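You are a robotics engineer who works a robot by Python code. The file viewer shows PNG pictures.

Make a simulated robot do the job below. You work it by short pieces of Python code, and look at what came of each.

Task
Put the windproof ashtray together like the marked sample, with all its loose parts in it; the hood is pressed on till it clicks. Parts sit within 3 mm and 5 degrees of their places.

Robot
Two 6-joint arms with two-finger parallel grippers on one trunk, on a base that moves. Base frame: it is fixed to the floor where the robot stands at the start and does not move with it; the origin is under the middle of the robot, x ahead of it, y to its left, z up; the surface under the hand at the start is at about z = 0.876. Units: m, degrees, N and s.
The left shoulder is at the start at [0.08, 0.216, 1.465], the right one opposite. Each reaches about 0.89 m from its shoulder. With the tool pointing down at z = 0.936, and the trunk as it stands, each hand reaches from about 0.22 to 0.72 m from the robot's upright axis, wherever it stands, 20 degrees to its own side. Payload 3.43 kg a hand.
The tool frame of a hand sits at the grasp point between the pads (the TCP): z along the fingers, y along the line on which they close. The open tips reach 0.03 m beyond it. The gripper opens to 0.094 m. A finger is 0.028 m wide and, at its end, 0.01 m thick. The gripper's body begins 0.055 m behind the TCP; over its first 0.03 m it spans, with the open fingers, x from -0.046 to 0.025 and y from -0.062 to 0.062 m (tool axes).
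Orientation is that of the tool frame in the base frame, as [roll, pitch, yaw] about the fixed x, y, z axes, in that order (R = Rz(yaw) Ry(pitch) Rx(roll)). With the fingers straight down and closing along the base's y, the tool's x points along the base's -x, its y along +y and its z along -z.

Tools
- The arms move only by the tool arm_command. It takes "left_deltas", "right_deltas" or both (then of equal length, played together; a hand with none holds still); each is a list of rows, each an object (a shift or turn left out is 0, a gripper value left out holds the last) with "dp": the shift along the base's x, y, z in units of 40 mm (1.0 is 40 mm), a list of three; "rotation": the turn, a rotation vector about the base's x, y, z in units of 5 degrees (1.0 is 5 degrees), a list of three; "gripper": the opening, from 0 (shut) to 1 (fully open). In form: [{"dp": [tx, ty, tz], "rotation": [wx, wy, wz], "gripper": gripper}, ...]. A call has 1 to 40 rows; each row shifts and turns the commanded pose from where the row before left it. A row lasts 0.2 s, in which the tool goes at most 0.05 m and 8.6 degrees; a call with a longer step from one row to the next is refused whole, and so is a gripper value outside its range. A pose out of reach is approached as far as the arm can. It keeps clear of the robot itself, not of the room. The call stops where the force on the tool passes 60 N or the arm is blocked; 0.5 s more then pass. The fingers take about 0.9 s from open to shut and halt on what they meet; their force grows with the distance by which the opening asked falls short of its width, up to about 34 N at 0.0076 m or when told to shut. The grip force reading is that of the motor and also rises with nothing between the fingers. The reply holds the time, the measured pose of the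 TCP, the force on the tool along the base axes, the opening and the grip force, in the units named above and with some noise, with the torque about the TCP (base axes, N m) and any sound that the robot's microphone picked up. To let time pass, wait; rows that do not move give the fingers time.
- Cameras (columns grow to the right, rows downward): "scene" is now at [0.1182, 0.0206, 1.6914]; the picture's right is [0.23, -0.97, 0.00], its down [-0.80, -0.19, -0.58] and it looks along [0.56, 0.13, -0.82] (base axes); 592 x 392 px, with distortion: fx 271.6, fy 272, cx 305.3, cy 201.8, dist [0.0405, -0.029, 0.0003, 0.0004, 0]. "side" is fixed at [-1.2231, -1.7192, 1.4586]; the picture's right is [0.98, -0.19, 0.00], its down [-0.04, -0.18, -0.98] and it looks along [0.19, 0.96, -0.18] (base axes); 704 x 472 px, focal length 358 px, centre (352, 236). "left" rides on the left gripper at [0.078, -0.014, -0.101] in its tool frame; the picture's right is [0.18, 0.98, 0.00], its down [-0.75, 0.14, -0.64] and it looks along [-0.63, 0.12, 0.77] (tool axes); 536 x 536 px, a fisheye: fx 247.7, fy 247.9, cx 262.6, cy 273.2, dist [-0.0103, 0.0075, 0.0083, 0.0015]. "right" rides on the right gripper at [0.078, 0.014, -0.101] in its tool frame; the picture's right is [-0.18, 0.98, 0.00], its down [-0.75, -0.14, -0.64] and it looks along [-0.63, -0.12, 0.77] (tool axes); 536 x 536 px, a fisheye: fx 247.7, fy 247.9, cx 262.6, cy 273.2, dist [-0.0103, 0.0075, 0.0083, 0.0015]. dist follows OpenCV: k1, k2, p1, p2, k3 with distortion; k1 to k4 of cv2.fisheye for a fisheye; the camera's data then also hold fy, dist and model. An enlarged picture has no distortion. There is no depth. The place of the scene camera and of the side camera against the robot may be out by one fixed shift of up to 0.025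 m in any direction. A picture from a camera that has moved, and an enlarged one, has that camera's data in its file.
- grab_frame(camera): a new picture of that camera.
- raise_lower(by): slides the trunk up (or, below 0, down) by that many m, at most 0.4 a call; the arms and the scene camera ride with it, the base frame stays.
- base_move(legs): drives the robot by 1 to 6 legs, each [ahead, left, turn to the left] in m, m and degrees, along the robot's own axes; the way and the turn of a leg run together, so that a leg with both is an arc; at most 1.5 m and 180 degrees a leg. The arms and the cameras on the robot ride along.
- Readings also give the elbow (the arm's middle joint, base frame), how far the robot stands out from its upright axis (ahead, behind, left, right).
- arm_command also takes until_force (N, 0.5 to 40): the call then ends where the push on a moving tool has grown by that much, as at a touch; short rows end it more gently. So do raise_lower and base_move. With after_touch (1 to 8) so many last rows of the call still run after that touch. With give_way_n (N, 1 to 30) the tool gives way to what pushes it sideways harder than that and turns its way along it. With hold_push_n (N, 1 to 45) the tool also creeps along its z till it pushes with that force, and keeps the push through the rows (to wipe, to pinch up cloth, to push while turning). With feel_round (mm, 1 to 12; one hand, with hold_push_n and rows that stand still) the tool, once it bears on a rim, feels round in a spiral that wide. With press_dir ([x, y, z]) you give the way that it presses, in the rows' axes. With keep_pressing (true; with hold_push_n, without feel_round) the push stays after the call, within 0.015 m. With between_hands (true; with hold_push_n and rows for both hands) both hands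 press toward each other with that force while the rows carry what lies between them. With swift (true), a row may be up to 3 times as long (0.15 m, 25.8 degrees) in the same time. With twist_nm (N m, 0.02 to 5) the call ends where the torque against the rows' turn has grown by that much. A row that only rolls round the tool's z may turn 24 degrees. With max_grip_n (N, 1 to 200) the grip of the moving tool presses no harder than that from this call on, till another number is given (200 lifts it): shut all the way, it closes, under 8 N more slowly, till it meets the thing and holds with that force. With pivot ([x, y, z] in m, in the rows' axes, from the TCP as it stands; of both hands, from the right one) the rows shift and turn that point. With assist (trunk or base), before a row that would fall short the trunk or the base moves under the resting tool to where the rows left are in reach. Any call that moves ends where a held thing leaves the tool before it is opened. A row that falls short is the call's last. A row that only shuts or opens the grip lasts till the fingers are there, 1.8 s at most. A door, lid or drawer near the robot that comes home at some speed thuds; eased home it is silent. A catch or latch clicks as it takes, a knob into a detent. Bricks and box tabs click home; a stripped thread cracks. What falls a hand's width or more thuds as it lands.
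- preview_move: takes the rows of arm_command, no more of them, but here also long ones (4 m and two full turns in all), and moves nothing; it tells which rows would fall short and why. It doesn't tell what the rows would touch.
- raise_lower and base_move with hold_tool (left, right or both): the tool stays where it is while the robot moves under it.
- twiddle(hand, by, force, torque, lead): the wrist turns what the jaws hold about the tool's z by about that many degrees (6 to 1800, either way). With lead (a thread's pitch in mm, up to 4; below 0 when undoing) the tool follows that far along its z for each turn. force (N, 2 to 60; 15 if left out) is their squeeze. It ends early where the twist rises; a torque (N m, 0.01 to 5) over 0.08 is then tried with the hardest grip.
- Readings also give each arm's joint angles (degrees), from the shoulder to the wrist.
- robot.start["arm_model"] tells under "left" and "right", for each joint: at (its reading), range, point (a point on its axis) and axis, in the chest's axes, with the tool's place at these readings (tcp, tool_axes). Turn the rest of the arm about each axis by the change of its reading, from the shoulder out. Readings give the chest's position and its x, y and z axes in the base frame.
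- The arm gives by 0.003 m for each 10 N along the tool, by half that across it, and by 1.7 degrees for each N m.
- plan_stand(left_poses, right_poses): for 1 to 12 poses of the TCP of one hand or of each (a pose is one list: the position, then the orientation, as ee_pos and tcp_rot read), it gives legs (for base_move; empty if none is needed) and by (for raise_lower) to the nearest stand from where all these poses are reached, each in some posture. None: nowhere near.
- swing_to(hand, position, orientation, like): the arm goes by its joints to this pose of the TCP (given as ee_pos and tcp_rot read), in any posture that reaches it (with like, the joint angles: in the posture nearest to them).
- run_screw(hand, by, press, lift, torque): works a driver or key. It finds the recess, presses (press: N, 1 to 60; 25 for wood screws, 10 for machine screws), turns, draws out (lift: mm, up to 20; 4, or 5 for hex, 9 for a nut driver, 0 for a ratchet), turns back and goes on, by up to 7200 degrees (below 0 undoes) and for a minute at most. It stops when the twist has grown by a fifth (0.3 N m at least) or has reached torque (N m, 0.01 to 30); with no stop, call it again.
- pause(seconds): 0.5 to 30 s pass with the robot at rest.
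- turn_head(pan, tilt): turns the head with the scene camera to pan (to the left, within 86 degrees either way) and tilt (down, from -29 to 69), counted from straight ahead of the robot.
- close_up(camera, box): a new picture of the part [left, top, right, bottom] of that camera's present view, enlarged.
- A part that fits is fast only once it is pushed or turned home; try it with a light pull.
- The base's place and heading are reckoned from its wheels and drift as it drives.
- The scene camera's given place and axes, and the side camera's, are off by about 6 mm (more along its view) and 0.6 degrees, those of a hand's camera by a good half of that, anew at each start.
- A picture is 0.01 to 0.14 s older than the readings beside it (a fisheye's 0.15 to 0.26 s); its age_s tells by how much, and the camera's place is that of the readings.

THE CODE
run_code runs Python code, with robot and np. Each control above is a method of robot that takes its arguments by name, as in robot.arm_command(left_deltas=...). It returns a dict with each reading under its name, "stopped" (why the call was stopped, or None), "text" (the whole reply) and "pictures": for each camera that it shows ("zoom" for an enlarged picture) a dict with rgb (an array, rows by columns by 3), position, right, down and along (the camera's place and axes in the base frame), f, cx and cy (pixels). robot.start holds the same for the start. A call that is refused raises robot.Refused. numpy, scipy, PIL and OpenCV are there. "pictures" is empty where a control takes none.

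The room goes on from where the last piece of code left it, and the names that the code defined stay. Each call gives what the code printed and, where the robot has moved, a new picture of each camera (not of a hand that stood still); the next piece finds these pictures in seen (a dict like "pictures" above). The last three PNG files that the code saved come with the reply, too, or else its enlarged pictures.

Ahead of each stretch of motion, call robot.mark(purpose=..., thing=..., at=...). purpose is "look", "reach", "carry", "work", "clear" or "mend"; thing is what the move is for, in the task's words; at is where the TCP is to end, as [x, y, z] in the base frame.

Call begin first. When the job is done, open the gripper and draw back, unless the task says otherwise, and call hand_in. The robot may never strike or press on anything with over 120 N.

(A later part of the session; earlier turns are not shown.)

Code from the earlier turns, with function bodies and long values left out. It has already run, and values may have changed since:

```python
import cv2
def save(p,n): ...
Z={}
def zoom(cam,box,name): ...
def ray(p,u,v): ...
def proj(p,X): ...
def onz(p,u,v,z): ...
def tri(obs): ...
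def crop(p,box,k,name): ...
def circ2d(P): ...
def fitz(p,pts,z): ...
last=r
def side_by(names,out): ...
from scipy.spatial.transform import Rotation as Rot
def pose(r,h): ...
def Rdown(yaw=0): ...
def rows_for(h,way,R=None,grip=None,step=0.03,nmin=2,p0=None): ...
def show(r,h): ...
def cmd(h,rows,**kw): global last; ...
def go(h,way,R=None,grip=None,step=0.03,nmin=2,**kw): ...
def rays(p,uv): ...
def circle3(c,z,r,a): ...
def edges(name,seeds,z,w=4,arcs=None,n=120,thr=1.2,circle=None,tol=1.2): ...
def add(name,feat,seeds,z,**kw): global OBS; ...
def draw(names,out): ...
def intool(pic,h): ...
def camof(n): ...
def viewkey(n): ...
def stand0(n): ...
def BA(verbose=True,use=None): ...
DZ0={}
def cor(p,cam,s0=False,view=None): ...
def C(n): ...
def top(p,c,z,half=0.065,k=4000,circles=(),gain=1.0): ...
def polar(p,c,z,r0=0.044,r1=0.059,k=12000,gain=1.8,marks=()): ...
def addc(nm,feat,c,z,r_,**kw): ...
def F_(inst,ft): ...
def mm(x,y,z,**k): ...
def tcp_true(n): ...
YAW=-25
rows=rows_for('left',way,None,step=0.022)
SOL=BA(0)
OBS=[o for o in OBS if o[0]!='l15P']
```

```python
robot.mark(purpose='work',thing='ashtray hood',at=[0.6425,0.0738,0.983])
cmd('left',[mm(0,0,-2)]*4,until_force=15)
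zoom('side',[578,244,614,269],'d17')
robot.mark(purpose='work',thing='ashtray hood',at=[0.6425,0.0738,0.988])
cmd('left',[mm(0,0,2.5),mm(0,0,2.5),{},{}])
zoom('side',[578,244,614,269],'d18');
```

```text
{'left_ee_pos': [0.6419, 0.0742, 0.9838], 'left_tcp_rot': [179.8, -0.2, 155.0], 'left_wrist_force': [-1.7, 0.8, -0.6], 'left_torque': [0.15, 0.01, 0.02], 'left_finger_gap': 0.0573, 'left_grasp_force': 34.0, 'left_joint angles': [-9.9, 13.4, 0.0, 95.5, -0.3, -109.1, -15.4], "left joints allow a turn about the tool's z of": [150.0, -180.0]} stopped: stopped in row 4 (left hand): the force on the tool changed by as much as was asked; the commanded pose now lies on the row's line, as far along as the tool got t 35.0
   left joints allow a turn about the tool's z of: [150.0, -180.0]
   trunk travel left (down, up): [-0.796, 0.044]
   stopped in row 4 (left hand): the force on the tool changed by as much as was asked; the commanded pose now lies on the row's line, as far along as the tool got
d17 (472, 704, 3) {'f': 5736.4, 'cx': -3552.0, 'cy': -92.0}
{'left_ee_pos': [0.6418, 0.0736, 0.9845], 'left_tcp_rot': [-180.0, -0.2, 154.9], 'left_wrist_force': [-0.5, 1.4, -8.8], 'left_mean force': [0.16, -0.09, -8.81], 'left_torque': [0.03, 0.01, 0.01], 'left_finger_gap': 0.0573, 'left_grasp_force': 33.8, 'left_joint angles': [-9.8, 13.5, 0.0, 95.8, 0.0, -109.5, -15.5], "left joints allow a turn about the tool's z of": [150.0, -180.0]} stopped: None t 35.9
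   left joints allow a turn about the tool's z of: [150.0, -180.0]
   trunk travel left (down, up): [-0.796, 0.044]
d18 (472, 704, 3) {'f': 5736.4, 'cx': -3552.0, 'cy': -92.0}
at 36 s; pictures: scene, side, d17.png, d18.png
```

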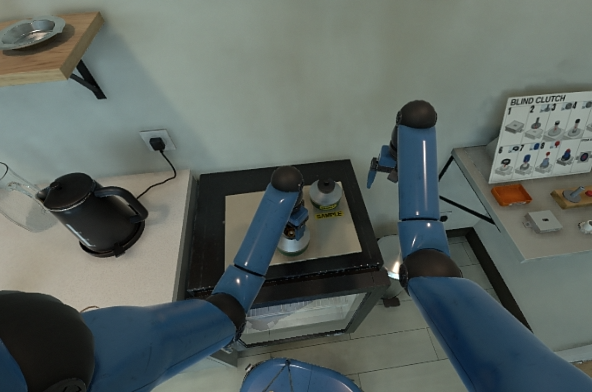

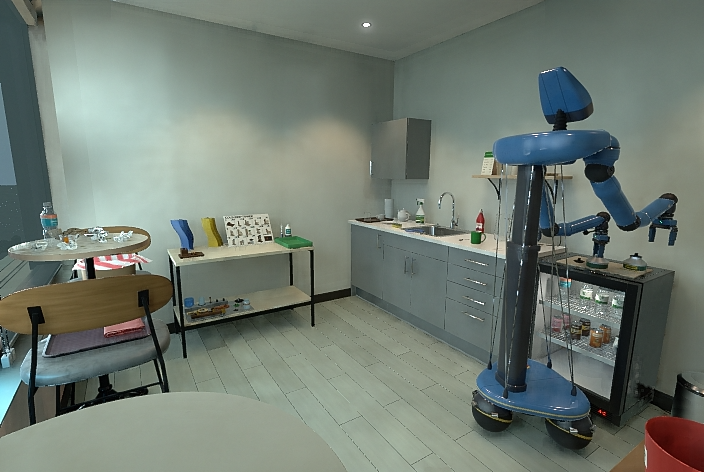

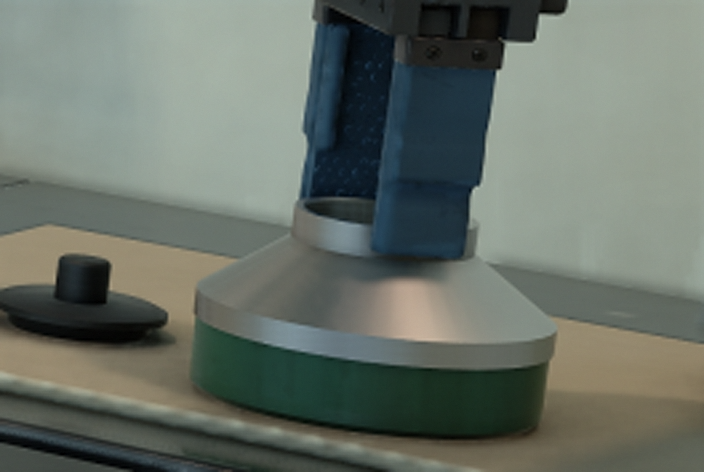

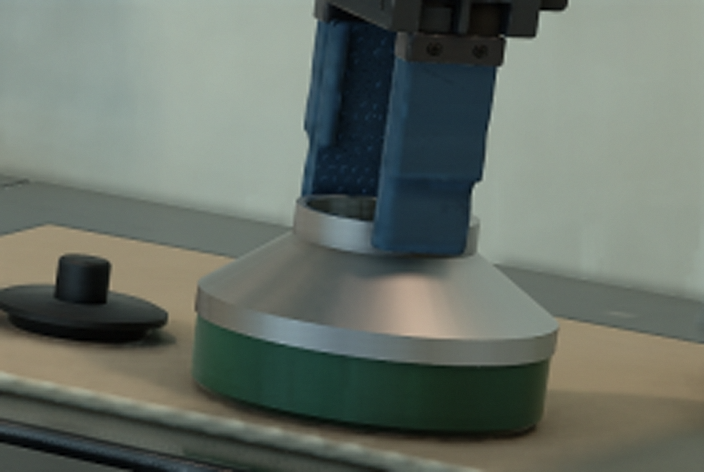

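```python
robot.mark(purpose='carry',thing='ashtray hood',at=[0.642,0.074,0.9835])
cmd('left',[mm(0,0,-2.5),mm(0,0,-2.5),{},{}])
zoom('side',[578,244,614,269],'d19')
print('knob top',tri([(C('l1C'),258,313),(C('l5C'),304,358),(C('l2C'),146,167),(C('l3C'),196,330)]))
cc=SOL[('c','cap')]
ims=[]
for nm in('l5C','lA','l15C'):
    im=np.clip(Z[nm]['rgb']*2.0,0,255).astype(np.uint8)
    for z,r_ in((0.9035,0.010),(0.9185,0.010),(0.9004,0.0298),(0.8974,0.0298)):
        for u in proj(C(nm),circle3(cc,z,r_,np.linspace(0,6.28,40))): cv2.circle(im,(int(round(u[0])),int(round(u[1]))),1,(255,0,0),-1)
    ims.append(im)
side_by(ims,'a.png')
```

```text
{'left_ee_pos': [0.6425, 0.0742, 0.9837], 'left_tcp_rot': [179.8, 0.0, 155.0], 'left_wrist_force': [0.9, 0.8, 0.2], 'left_mean force': [1.97, 0.72, -0.89], 'left_torque': [0.09, -0.03, 0.06], 'left_finger_gap': 0.0573, 'left_grasp_force': 33.9, 'left_joint angles': [-10.0, 13.3, 0.0, 95.8, -0.2, -108.9, -15.3], "left joints allow a turn about the tool's z of": [150.0, -180.0]} stopped: None t 36.8
   left joints allow a turn about the tool's z of: [150.0, -180.0]
   trunk travel left (down, up): [-0.796, 0.044]
d19 (472, 704, 3) {'f': 5736.4, 'cx': -3552.0, 'cy': -92.0}
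knob top (array([0.6261, 0.1907, 0.9194]), [0.0001, 0.0001, 0.0002, 0.0001])
at 37 s; pictures: scene, side, d19.png, a.png
```

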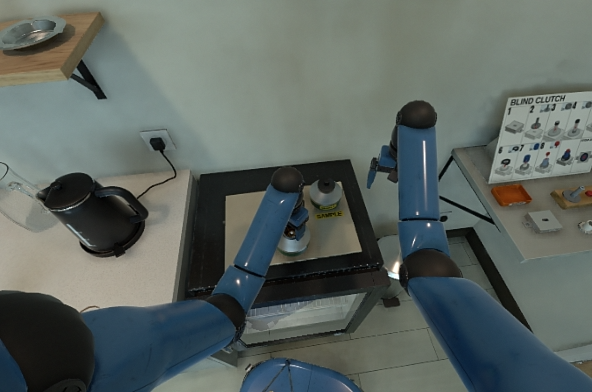

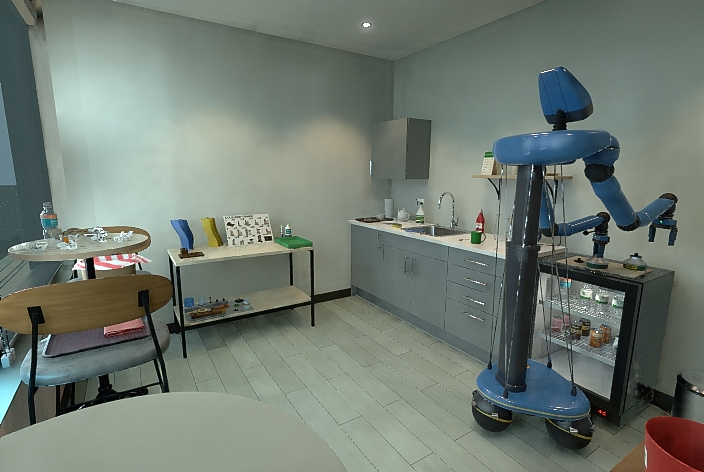

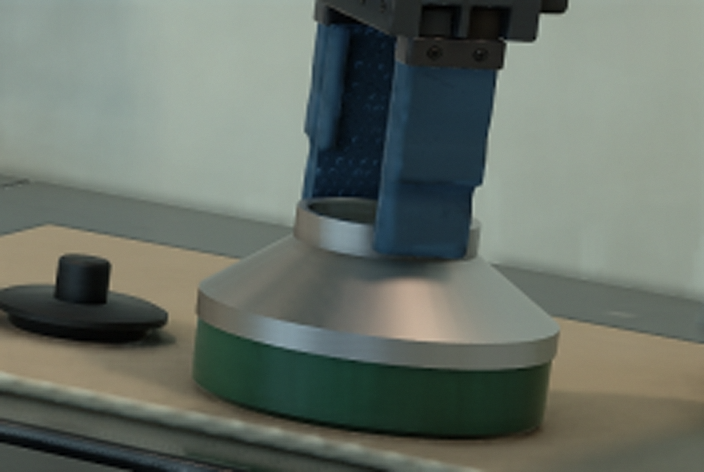

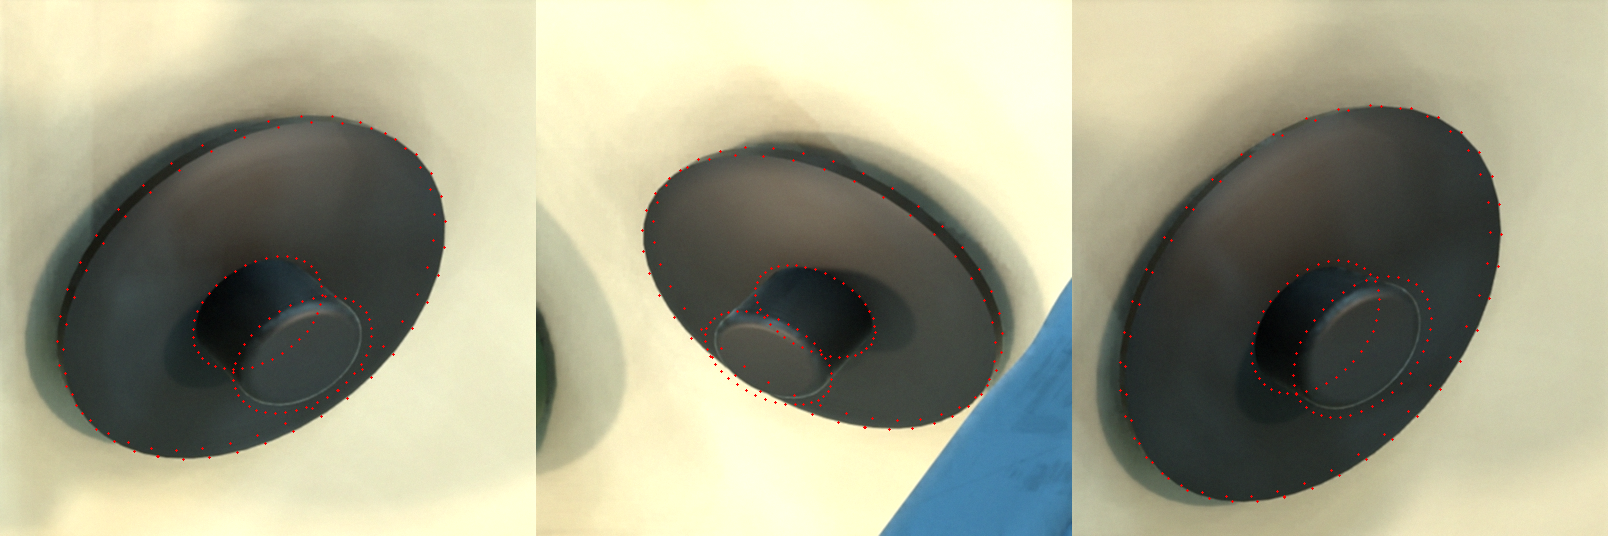

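```python
p,_=pose(last,'left')
rows=rows_for('left',[[p[0],p[1],1.012],[0.6262,0.1908,1.002],[0.6262,0.1908,0.955]],Rdown(YAW),0.42,step=0.026)
for r_ in rows[:3]: r_['gripper']=0.85
pv=robot.preview_move(left_deltas=rows)['text']; print(pv); print(p+np.cumsum([r['dp'] for r in rows],0)*0.04)
if pv.startswith('every'):
    robot.mark(purpose='clear',thing='ashtray hood',at=[0.6425,0.074,1.008])
    cmd('left',[{'gripper':0.85}])
    zoom('left',[170,120,365,315],'l20H')
    robot.mark(purpose='reach',thing='ashtray cap',at=[0.6262,0.1908,0.9355])
    cmd('left',rows)
    zoom('left',[195,140,340,285],'l21C'); zoom('left',[35,165,190,320],'l21H')
```

```text
every row is in reach
[[0.6425 0.0743 0.9963]
 [0.6409 0.0854 1.008 ]
 [0.638  0.1063 1.0087]
 [0.6348 0.1293 1.0073]
 [0.6315 0.153  1.0047]
 [0.6283 0.1755 0.9997]
 [0.6264 0.1893 0.9851]
 [0.6262 0.1908 0.9676]
 [0.6262 0.1908 0.955 ]]
{'left_ee_pos': [0.641, 0.073, 0.9834], 'left_tcp_rot': [179.8, 0.0, 155.0], 'left_wrist_force': [-0.5, 0.2, -0.1], 'left_mean force': [0.92, 0.59, 0.6], 'left_torque': [0.03, -0.02, 0.01], 'left_finger_gap': 0.08, 'left_grasp_force': 0.1, 'left_joint angles': [-10.0, 13.2, 0.0, 95.8, -0.2, -108.8, -15.3], "left joints allow a turn about the tool's z of": [150.0, -180.0]} stopped: None t 37.6
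   left joints allow a turn about the tool's z of: [150.0, -180.0]
   trunk travel left (down, up): [-0.796, 0.044]
l20H (536, 536, 3) {'f': 552.5, 'cx': 252.6, 'cy': 429.4}
{'left_ee_pos': [0.6232, 0.191, 0.9544], 'left_tcp_rot': [180.0, 0.1, 155.0], 'left_wrist_force': [0.1, -0.6, 0.5], 'left_torque': [0.0, 0.03, -0.01], 'left_finger_gap': 0.0401, 'left_grasp_force': 0.1, 'left_joint angles': [6.1, 9.2, 0.0, 95.8, 0.0, -105.0, -31.3], "left joints allow a turn about the tool's z of": [140.0, -200.0]} stopped: None t 40.4
   left joints allow a turn about the tool's z of: [140.0, -200.0]
   trunk travel left (down, up): [-0.796, 0.044]
l21C (536, 536, 3) {'f': 795.8, 'cx': 248.4, 'cy': 495.2}
l21H (536, 536, 3) {'f': 473.0, 'cx': 679.4, 'cy': 364.7}
at 40 s; pictures: scene, left, side, l20H.png, l21C.png, l21H.png
```

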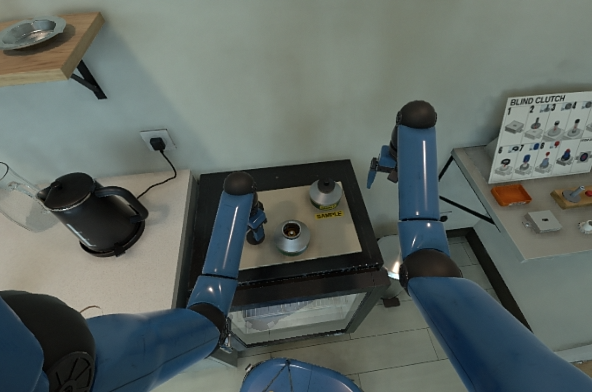

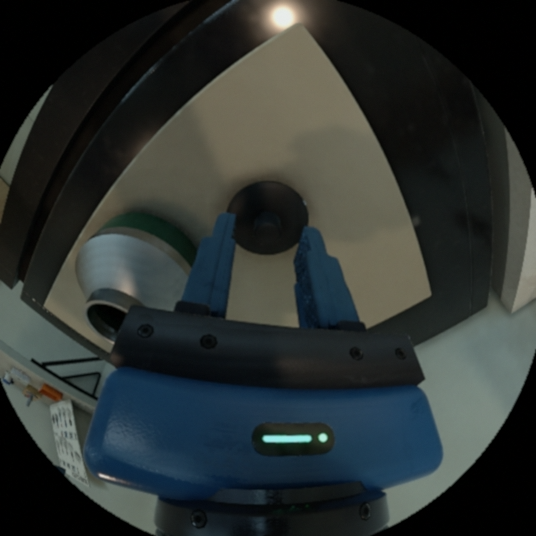

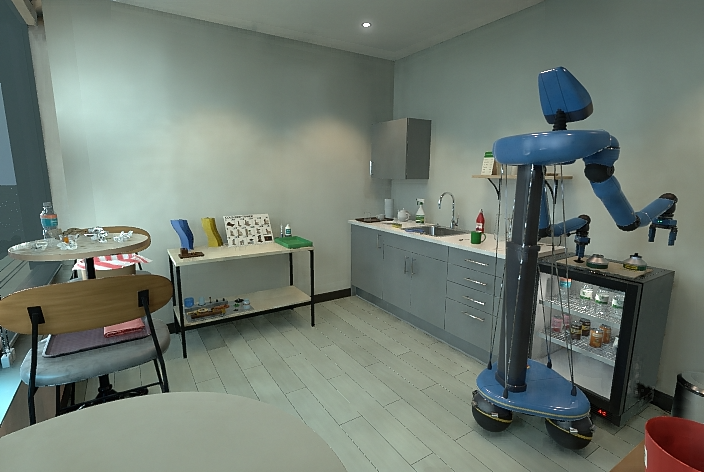

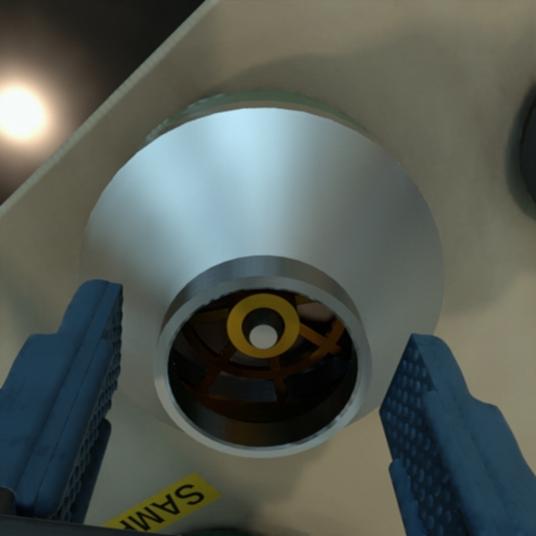

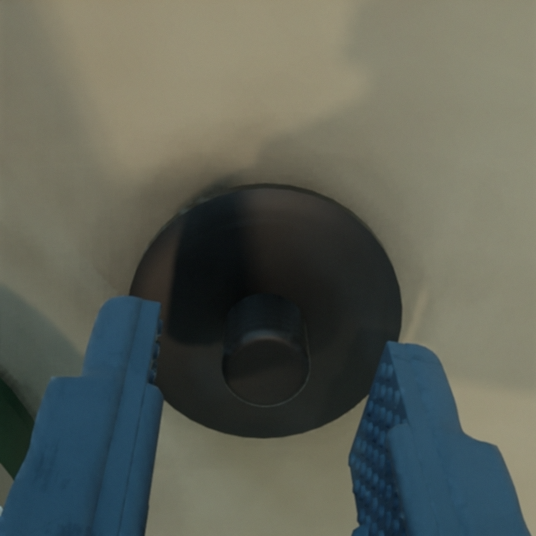

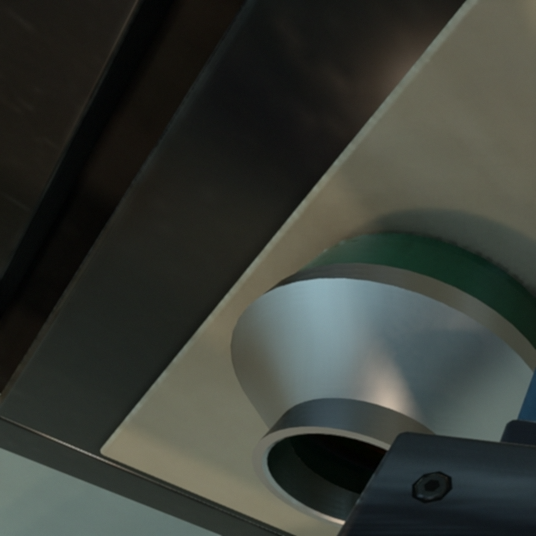

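```python
zoom('scene',[258,214,324,258],'s21B'); zoom('right',[410,30,475,95],'r21B')
DZ0['hood@on']=0.027
add('l20H','hood@on.out',[(155,370),(262,276),(371,370),(264,457)],0.963,w=3)
add('l20H','hood@on.skirt',[(80,275),(262,108),(444,275),(120,177),(400,170)],0.927,w=3,arcs=[(60,260)])
add('l21C','cap.out',[(130,295),(402,310),(265,437),(180,413),(360,401)],0.9004,w=4,arcs=[(-125,75)])
SOL=BA(0)
addc('l21H','hood@on.skirt',*F_('hood@on','skirt'),arcs=[(80,220)],w=3)
addc('s21B','hood@on.out',*F_('hood@on','out'),w=3)
addc('r21B','hood@on.skirt',*F_('hood@on','skirt'),arcs=[(-130,40)],w=3)
SOL=BA(0)
for k in('hood@on','cap'): print(k,SOL[('c',k)])
print(tcp_true('l21C'))
draw(['l21C','l21H','s21B'],'a.png')
```

```text
s21B (393, 592, 3) {'f': 2430.0, 'cx': 423.8, 'cy': -109.0}
r21B (536, 536, 3) {'f': 415.9, 'cx': -356.1, 'cy': 891.7}
l20H hood@on.out 114 [0.6466 0.0749 0.0287] 0.24
l20H hood@on.skirt 58 [0.6467 0.0748 0.0564] 0.28
l21C cap.out 37 [0.6273 0.1932 0.0294] 0.11
l21H hood@on.skirt 41 [0.6439 0.0778 0.0555] 0.18
s21B hood@on.out 120 [0.6435 0.0873 0.0292] 0.12
r21B hood@on.skirt 55 [0.6373 0.0812 0.0582] 0.21
hood@on [0.6426 0.0724 0.0276]
cap [ 0.6258  0.1908 -0.    ]
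(array([0.6249, 0.1901, 0.9544]), array([0.625 , 0.1901, 0.9244]), array([ -0.0639,  -0.1692, -24.9565]))
at 40 s; pictures: s21B.png, r21B.png, a.png
```

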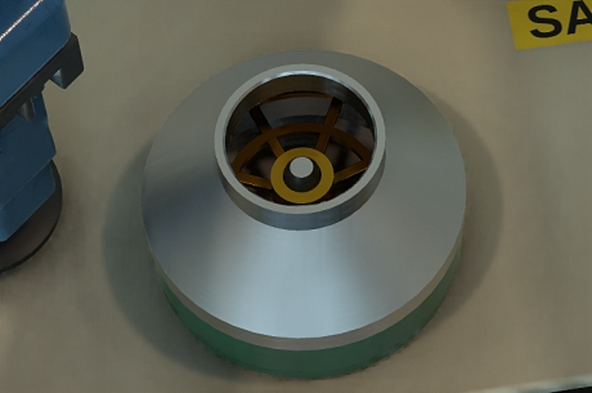

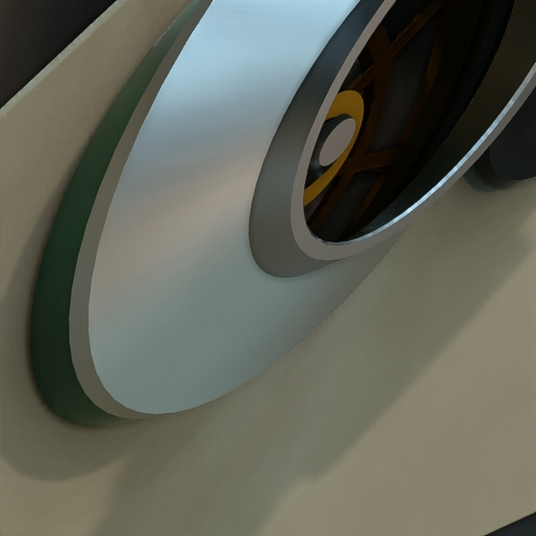

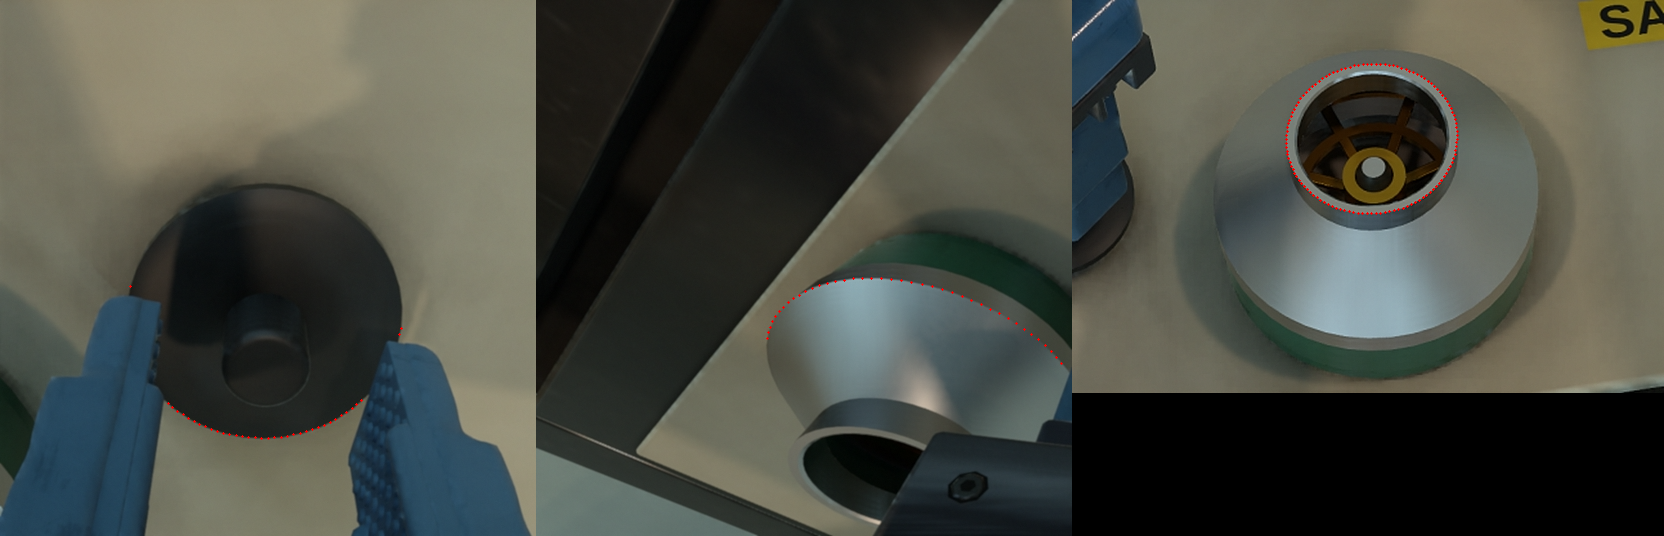

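```python
cmd('left',[mm(0.5,0.4,-7),mm(0.3,0.3,-8),mm(0,0,-4.5),{'gripper':0.0}],max_grip_n=22)
P22=last
zoom('left',[195,160,340,305],'l22C'); zoom('side',[570,244,606,269],'d22')
p,_=pose(last,'left')
way=[[p[0]+0.001,p[1]-0.004,0.990],[0.636,0.150,1.020],[0.6426,0.0724,1.020],[0.6426,0.0724,1.012]]
rows=rows_for('left',way,None,step=0.024,p0=np.array([0.6258,0.1908,0.935]))
print(robot.preview_move(left_deltas=rows)['text'])
Q=np.array([0.6258,0.1908,0.935])+np.cumsum([r['dp'] for r in rows],0)*0.04
print(np.c_[Q,np.hypot(Q[:,0]-0.6426,Q[:,1]-0.0724),Q[:,2]-0.935+0.891])
```

```text
{'left_ee_pos': [0.6266, 0.1914, 0.936], 'left_tcp_rot': [-179.9, -0.2, 155.0], 'left_wrist_force': [0.8, -0.1, 0.1], 'left_torque': [0.01, 0.03, 0.0], 'left_finger_gap': 0.0166, 'left_grasp_force': 20.4, 'left_joint angles': [6.1, 9.3, 0.0, 92.2, 0.0, -101.7, -31.4], "left joints allow a turn about the tool's z of": [140.0, -200.0]} stopped: None t 42.7
   left joints allow a turn about the tool's z of: [140.0, -200.0]
   trunk travel left (down, up): [-0.796, 0.044]
l22C (536, 536, 3) {'f': 821.2, 'cx': 248.6, 'cy': 422.8}
d22 (472, 704, 3) {'f': 5736.4, 'cx': -3424.0, 'cy': -92.0}
every row is in reach
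[[0.6262 0.1901 0.9466 0.1188 0.9026]
 [0.6267 0.1889 0.9624 0.1176 0.9184]
 [0.6278 0.1854 0.9812 0.1139 0.9372]
 [0.6304 0.1748 0.9994 0.1031 0.9554]
 [0.634  0.1569 1.0121 0.0849 0.9681]
 [0.6369 0.1356 1.0182 0.0634 0.9742]
 [0.639  0.1144 1.02   0.0422 0.976 ]
 [0.6407 0.0953 1.0198 0.023  0.9758]
 [0.642  0.0795 1.0187 0.0071 0.9747]
 [0.6426 0.0724 1.012  0.     0.968 ]]
at 43 s; pictures: scene, left, side, l22C.png, d22.png
```

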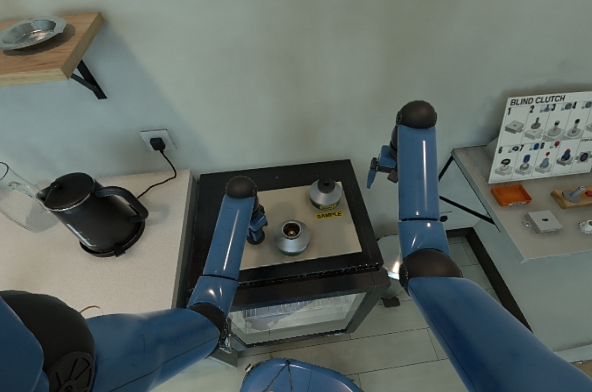

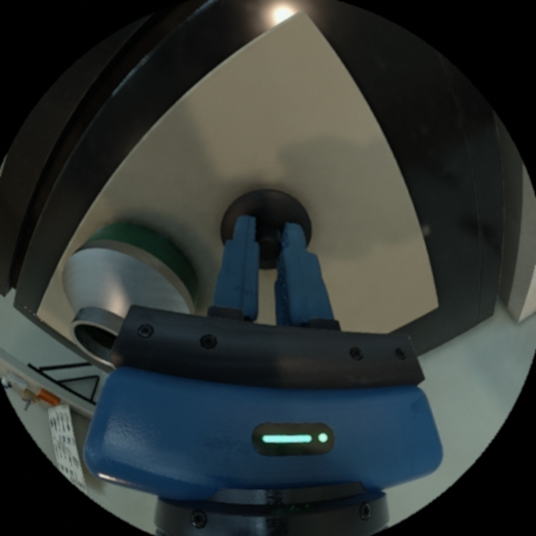

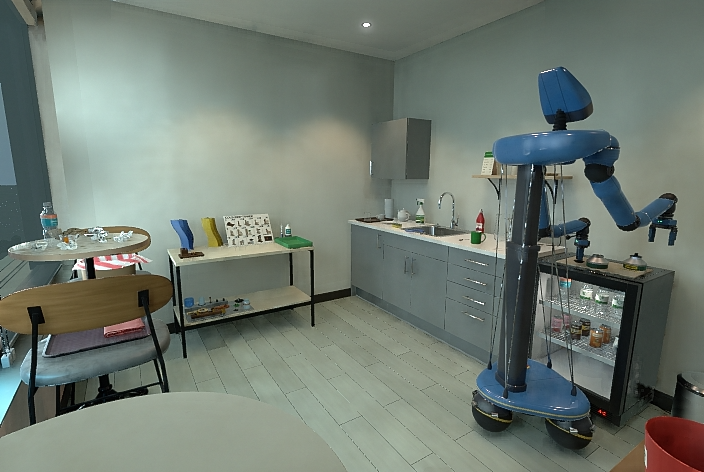

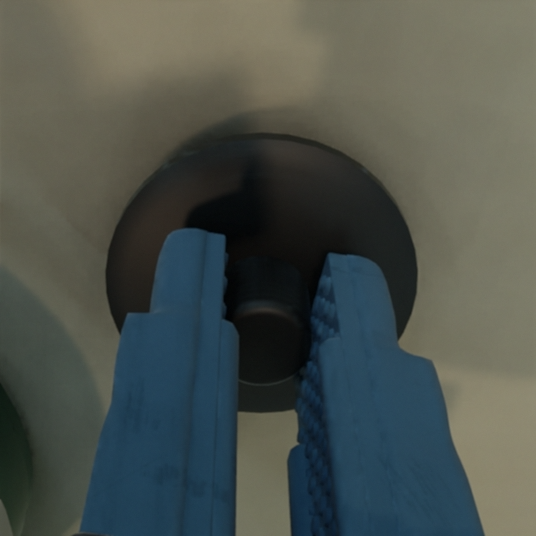

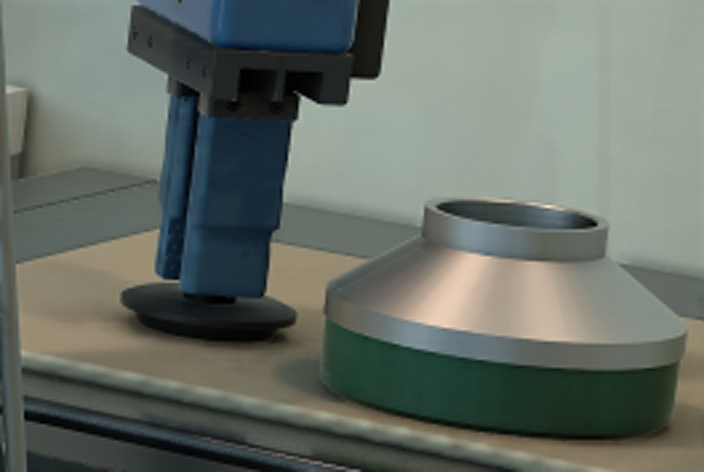

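```python
robot.mark(purpose='carry',thing='ashtray cap',at=[0.6426,0.0724,1.002])
cmd('left',rows)
zoom('left',[170,120,365,315],'l23C'); zoom('side',[578,240,614,265],'d23'); zoom('scene',[258,214,324,258],'s23B');
```

```text
{'left_ee_pos': [0.6437, 0.0714, 1.013], 'left_tcp_rot': [-179.7, 0.1, 155.0], 'left_wrist_force': [-0.1, -1.0, -0.5], 'left_torque': [-0.01, 0.0, -0.01], 'left_finger_gap': 0.0166, 'left_grasp_force': 19.7, 'left_joint angles': [-9.8, 14.8, 0.0, 99.0, 0.4, -113.7, -15.3], "left joints allow a turn about the tool's z of": [150.0, -180.0]} stopped: None t 45.6
   left joints allow a turn about the tool's z of: [150.0, -180.0]
   trunk travel left (down, up): [-0.796, 0.044]
l23C (536, 536, 3) {'f': 552.5, 'cx': 252.6, 'cy': 429.4}
d23 (472, 704, 3) {'f': 5736.4, 'cx': -3552.0, 'cy': -28.0}
s23B (393, 592, 3) {'f': 2430.0, 'cx': 423.8, 'cy': -109.0}
at 46 s; pictures: scene, left, side, l23C.png, d23.png, s23B.png
```

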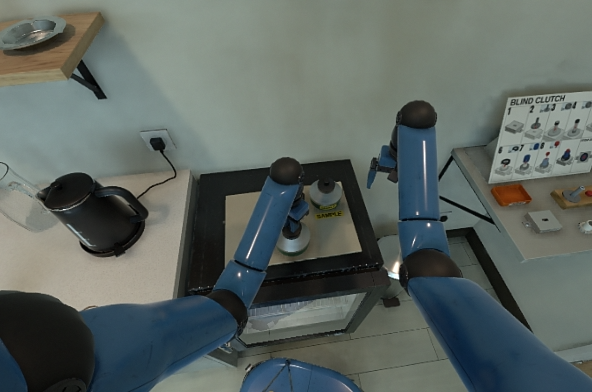

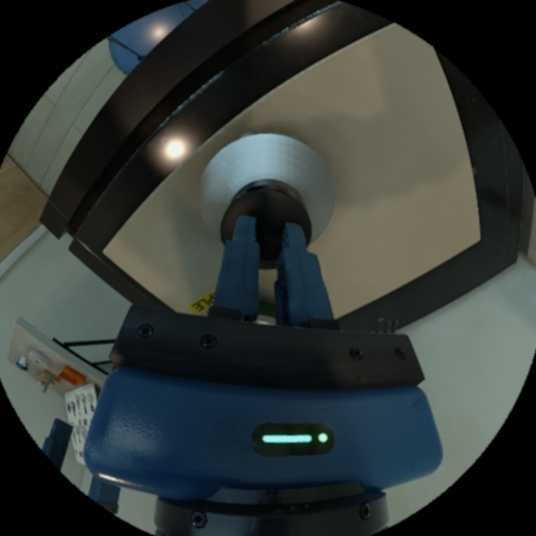

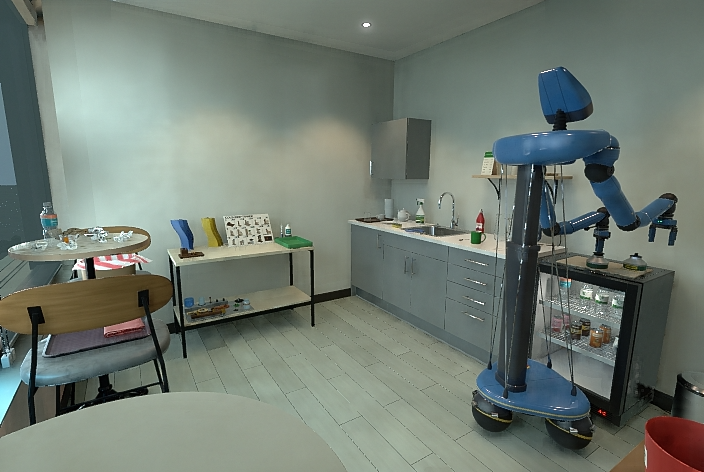

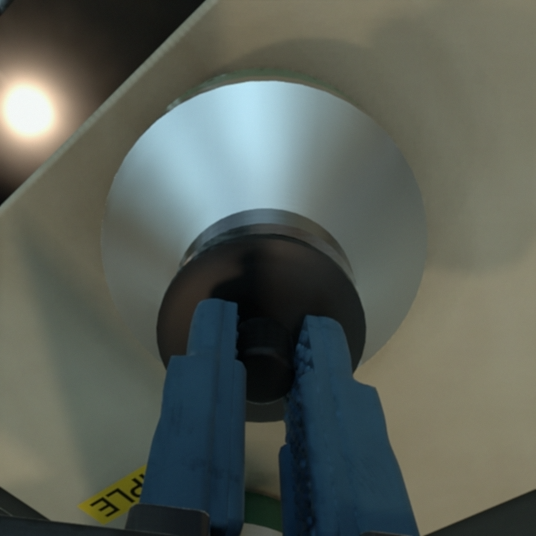

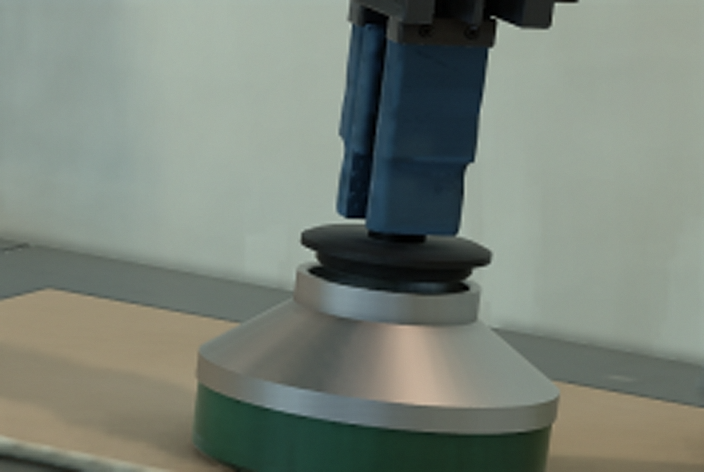

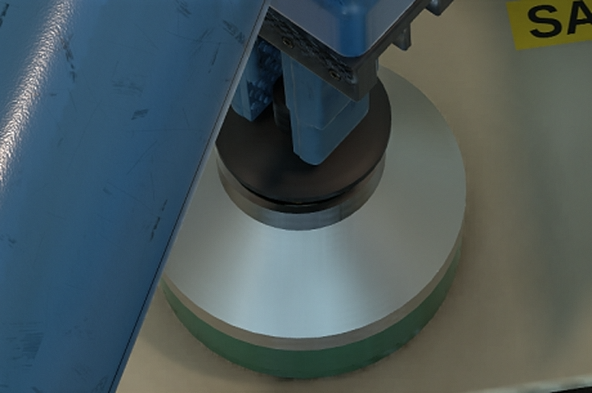

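```python
zoom('right',[430,30,495,95],'r23B')
DZ0['cap@23']=0.077
add('l23C','cap@23.out',[(156.5,328),(366,330),(264,421),(163,361),(358,364)],0.9775,w=3,arcs=[(-125,75)])
add('l23C','hood@on.skirt',[(101,235),(263,81),(427,235),(140,137),(388,137),(395,327)],0.927,w=3,arcs=[(40,260)])
add('l23C','hood@on.neck',[(190,248),(225,217),(265,209),(310,219),(343,250)],0.952,w=3,arcs=[(100,215)])
SOL=BA(0)
addc('r23B','hood@on.skirt',*F_('hood@on','skirt'),arcs=[(-130,40)],w=3)
addc('r23B','cap@23.out',*F_('cap@23','out'),arcs=[(-20,60)],w=4)
SOL=BA(0)
for k in('hood@on','cap@23'): print(k,SOL[('c',k)])
print(tcp_true('l23C'))
draw(['l23C','r23B'],'a.png')
```

```text
r23B (536, 536, 3) {'f': 478.0, 'cx': -489.4, 'cy': 1025.1}
l23C cap@23.out 26 [0.6456 0.0744 0.0293] 0.07
l23C hood@on.skirt 72 [0.6464 0.0754 0.0566] 0.24
l23C hood@on.neck 38 [0.646  0.0756 0.0285] 0.05
r23B hood@on.skirt 56 [0.6372 0.0815 0.0582] 0.24
r23B cap@23.out 23 [0.6366 0.0819 0.0311] 0.28
hood@on [0.6427 0.0726 0.0279]
cap@23 [0.6427 0.0714 0.077 ]
(array([0.6433, 0.0718, 1.0117]), array([0.6434, 0.0715, 0.9817]), array([ -0.4583,  -0.2321, -25.0214]))
at 46 s; pictures: r23B.png, a.png
```

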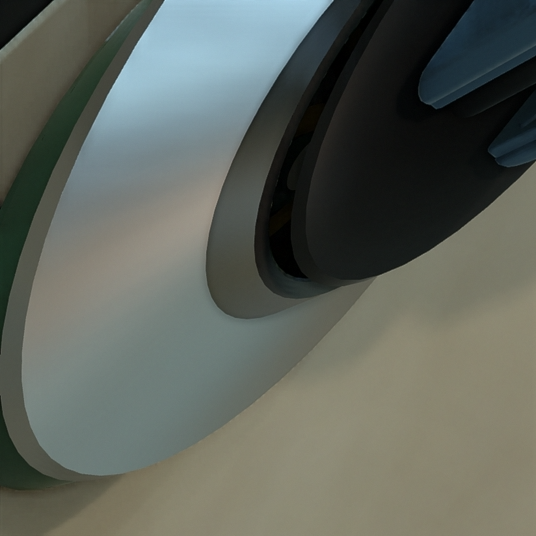

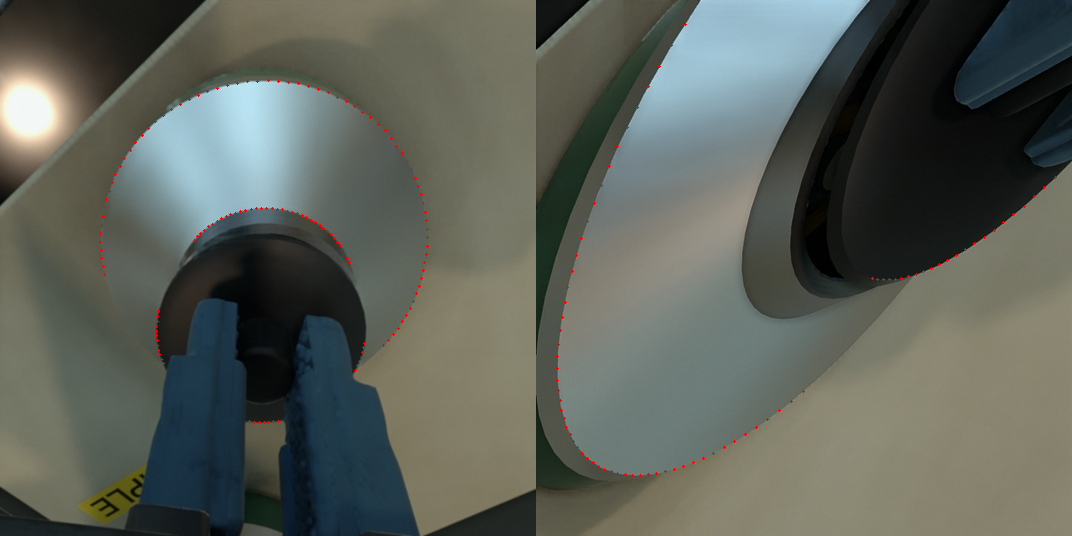

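```python
cmd('left',[mm(-0.2,1.2,-2)]+[mm(0,0,-2.5)]*5,until_force=4);
zoom('left',[170,120,365,315],'l24C'); zoom('side',[578,240,614,265],'d24');
```

```text
{'left_ee_pos': [0.6423, 0.0742, 1.0013], 'left_tcp_rot': [-179.7, 0.1, 155.0], 'left_wrist_force': [-0.6, 0.4, 1.1], 'left_torque': [0.05, 0.05, 0.02], 'left_finger_gap': 0.0166, 'left_grasp_force': 19.1, 'left_joint angles': [-9.6, 14.2, 0.0, 97.8, 0.3, -112.0, -15.5], "left joints allow a turn about the tool's z of": [150.0, -180.0]} stopped: stopped in row 6 (left hand): the force on the tool changed by as much as was asked; the commanded pose now lies on the row's line, as far along as the tool got t 47.5
   left joints allow a turn about the tool's z of: [150.0, -180.0]
   trunk travel left (down, up): [-0.796, 0.044]
   stopped in row 6 (left hand): the force on the tool changed by as much as was asked; the commanded pose now lies on the row's line, as far along as the tool got
l24C (536, 536, 3) {'f': 552.5, 'cx': 252.6, 'cy': 429.4}
d24 (472, 704, 3) {'f': 5736.4, 'cx': -3552.0, 'cy': -28.0}
at 48 s; pictures: scene, left, side, l24C.png, d24.png
```

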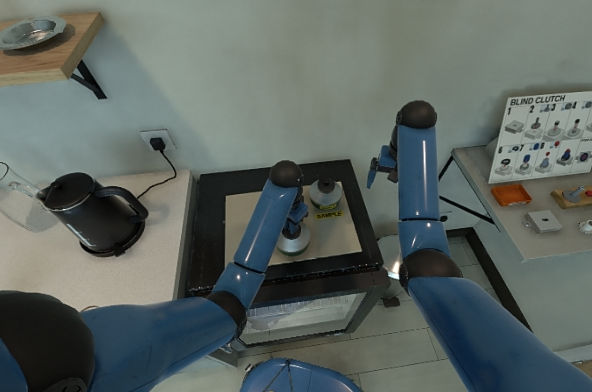

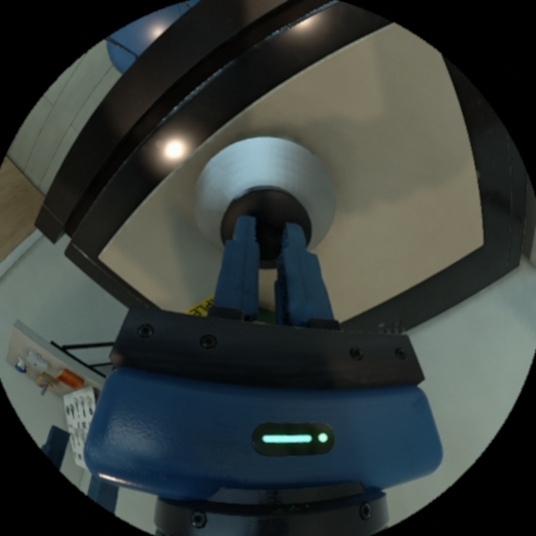

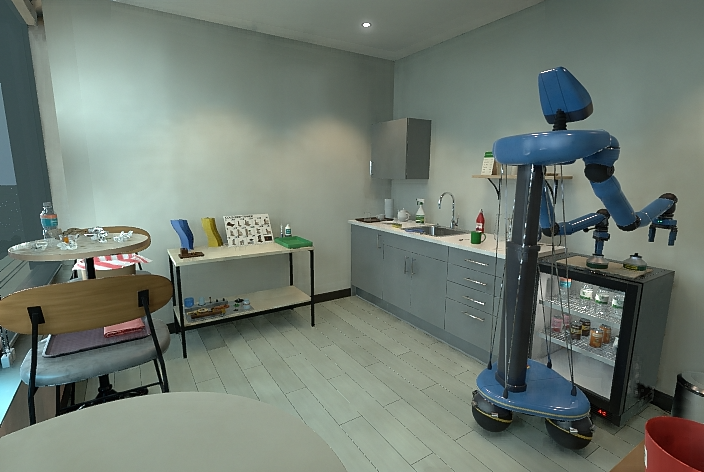

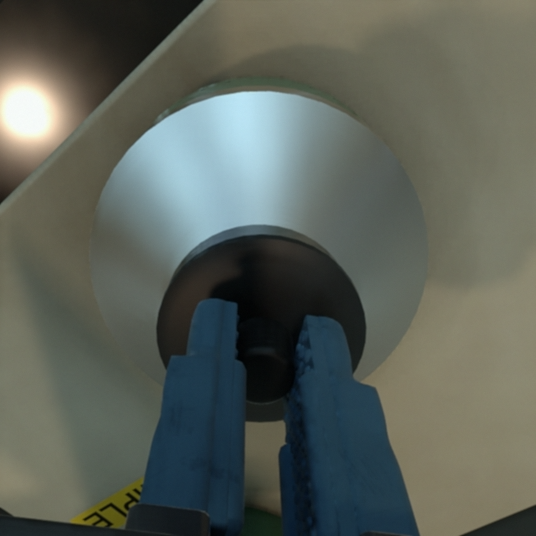

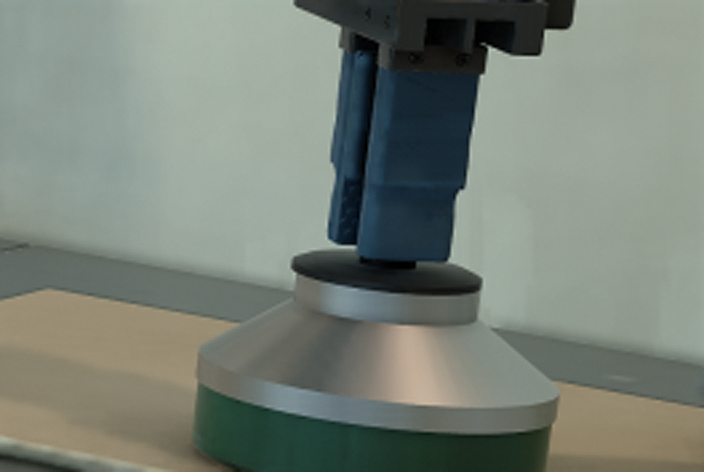

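```python
p,_=pose(last,'left')
Rend=Rot.from_euler('y',-12,degrees=True).as_matrix()@Rdown(-15)
rows=rows_for('left',[[p[0]+0.003,p[1]-0.001,1.040],[0.665,0.22,1.075]],Rend,1.0,step=0.026)
pv=robot.preview_move(left_deltas=rows)['text']; print(pv); print(p+np.cumsum([r['dp'] for r in rows],0)*0.04)
if pv.startswith('every'):
    robot.mark(purpose='clear',thing='ashtray cap',at=[0.665,0.22,1.075])
    cmd('left',[{'gripper':0.5}]+rows)
    zoom('side',[580,246,652,276],'d25'); zoom('scene',[255,172,365,260],'s25')
```

```text
left hand would fall short: row 3 (row 3: joint 5 at its end (1 is at the shoulder); short by 0.01 m and 1.0 degrees; another posture of the arm reaches the last pose; with assist the robot looks for a place from which the rows are in reach)
[[0.6432 0.0739 1.013 ]
 [0.6447 0.076  1.0287]
 [0.6473 0.0898 1.0413]
 [0.6502 0.11   1.0483]
 [0.6532 0.1317 1.054 ]
 [0.6561 0.1536 1.0592]
 [0.6589 0.1745 1.0641]
 [0.6614 0.1932 1.0686]
 [0.6635 0.2087 1.0723]
 [0.665  0.22   1.075 ]]
at 48 s; pictures: scene, side
```

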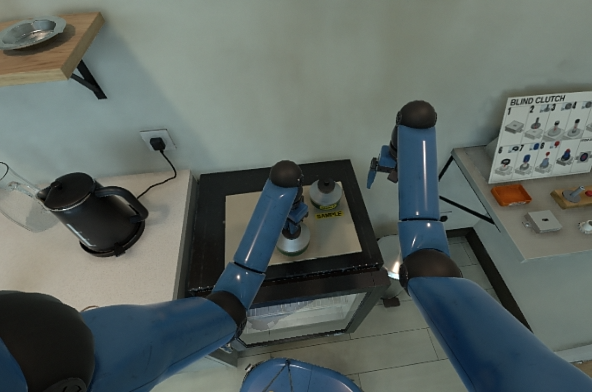

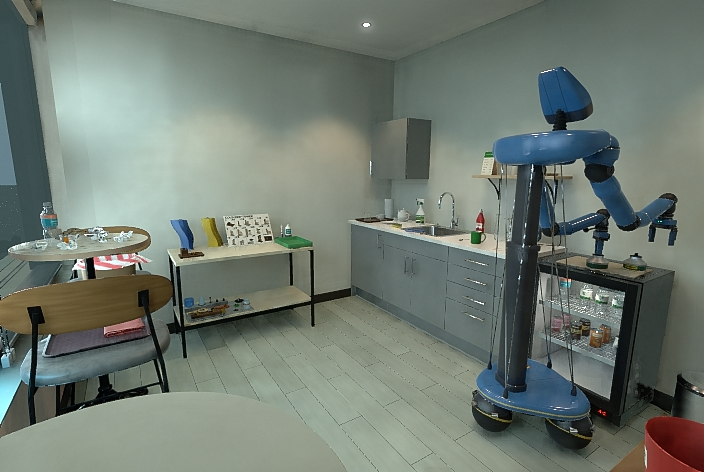

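```python
for way,Re in(([[0.662,0.068,1.030],[0.715,0.22,1.05]],Rdown(-15)),([[0.675,0.064,1.030],[0.73,0.22,1.045]],Rdown(-15))):
    rows=rows_for('left',way,Re,1.0,step=0.026)
    pv=robot.preview_move(left_deltas=rows)['text']; print(pv)
    if pv.startswith('every'): break
print(p+np.cumsum([r['dp'] for r in rows],0)*0.04)
if pv.startswith('every'):
    robot.mark(purpose='clear',thing='ashtray cap',at=way[-1])
    cmd('left',[{'gripper':0.5}]+rows)
    zoom('side',[580,246,652,276],'d25'); zoom('scene',[255,172,365,260],'s25')
```

```text
every row is in reach
[[0.649  0.0721 1.0111]
 [0.6589 0.0736 1.0239]
 [0.6684 0.0891 1.0315]
 [0.6763 0.1096 1.0352]
 [0.6841 0.1315 1.0384]
 [0.6918 0.1534 1.0412]
 [0.6991 0.1743 1.044 ]
 [0.7056 0.1931 1.0465]
 [0.711  0.2087 1.0485]
 [0.715  0.22   1.05  ]]
{'left_ee_pos': [0.715, 0.2203, 1.0496], 'left_tcp_rot': [-179.9, 0.1, 164.8], 'left_wrist_force': [-0.8, -0.3, -0.1], 'left_torque': [0.0, 0.01, -0.02], 'left_finger_gap': 0.0939, 'left_grasp_force': 0.0, 'left_joint angles': [8.3, 27.4, 0.0, 86.6, 0.1, -114.0, -23.8], "left joints allow a turn about the tool's z of": [140.0, -190.0]} stopped: None t 50.6
   left joints allow a turn about the tool's z of: [140.0, -190.0]
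   trunk travel left (down, up): [-0.796, 0.044]
d25 (472, 704, 3) {'f': 3505.5, 'cx': -2229.3, 'cy': -8.4}
s25 (393, 592, 3) {'f': 1215.0, 'cx': 275.1, 'cy': 132.8}
at 51 s; pictures: scene, left, side, d25.png, s25.png
```

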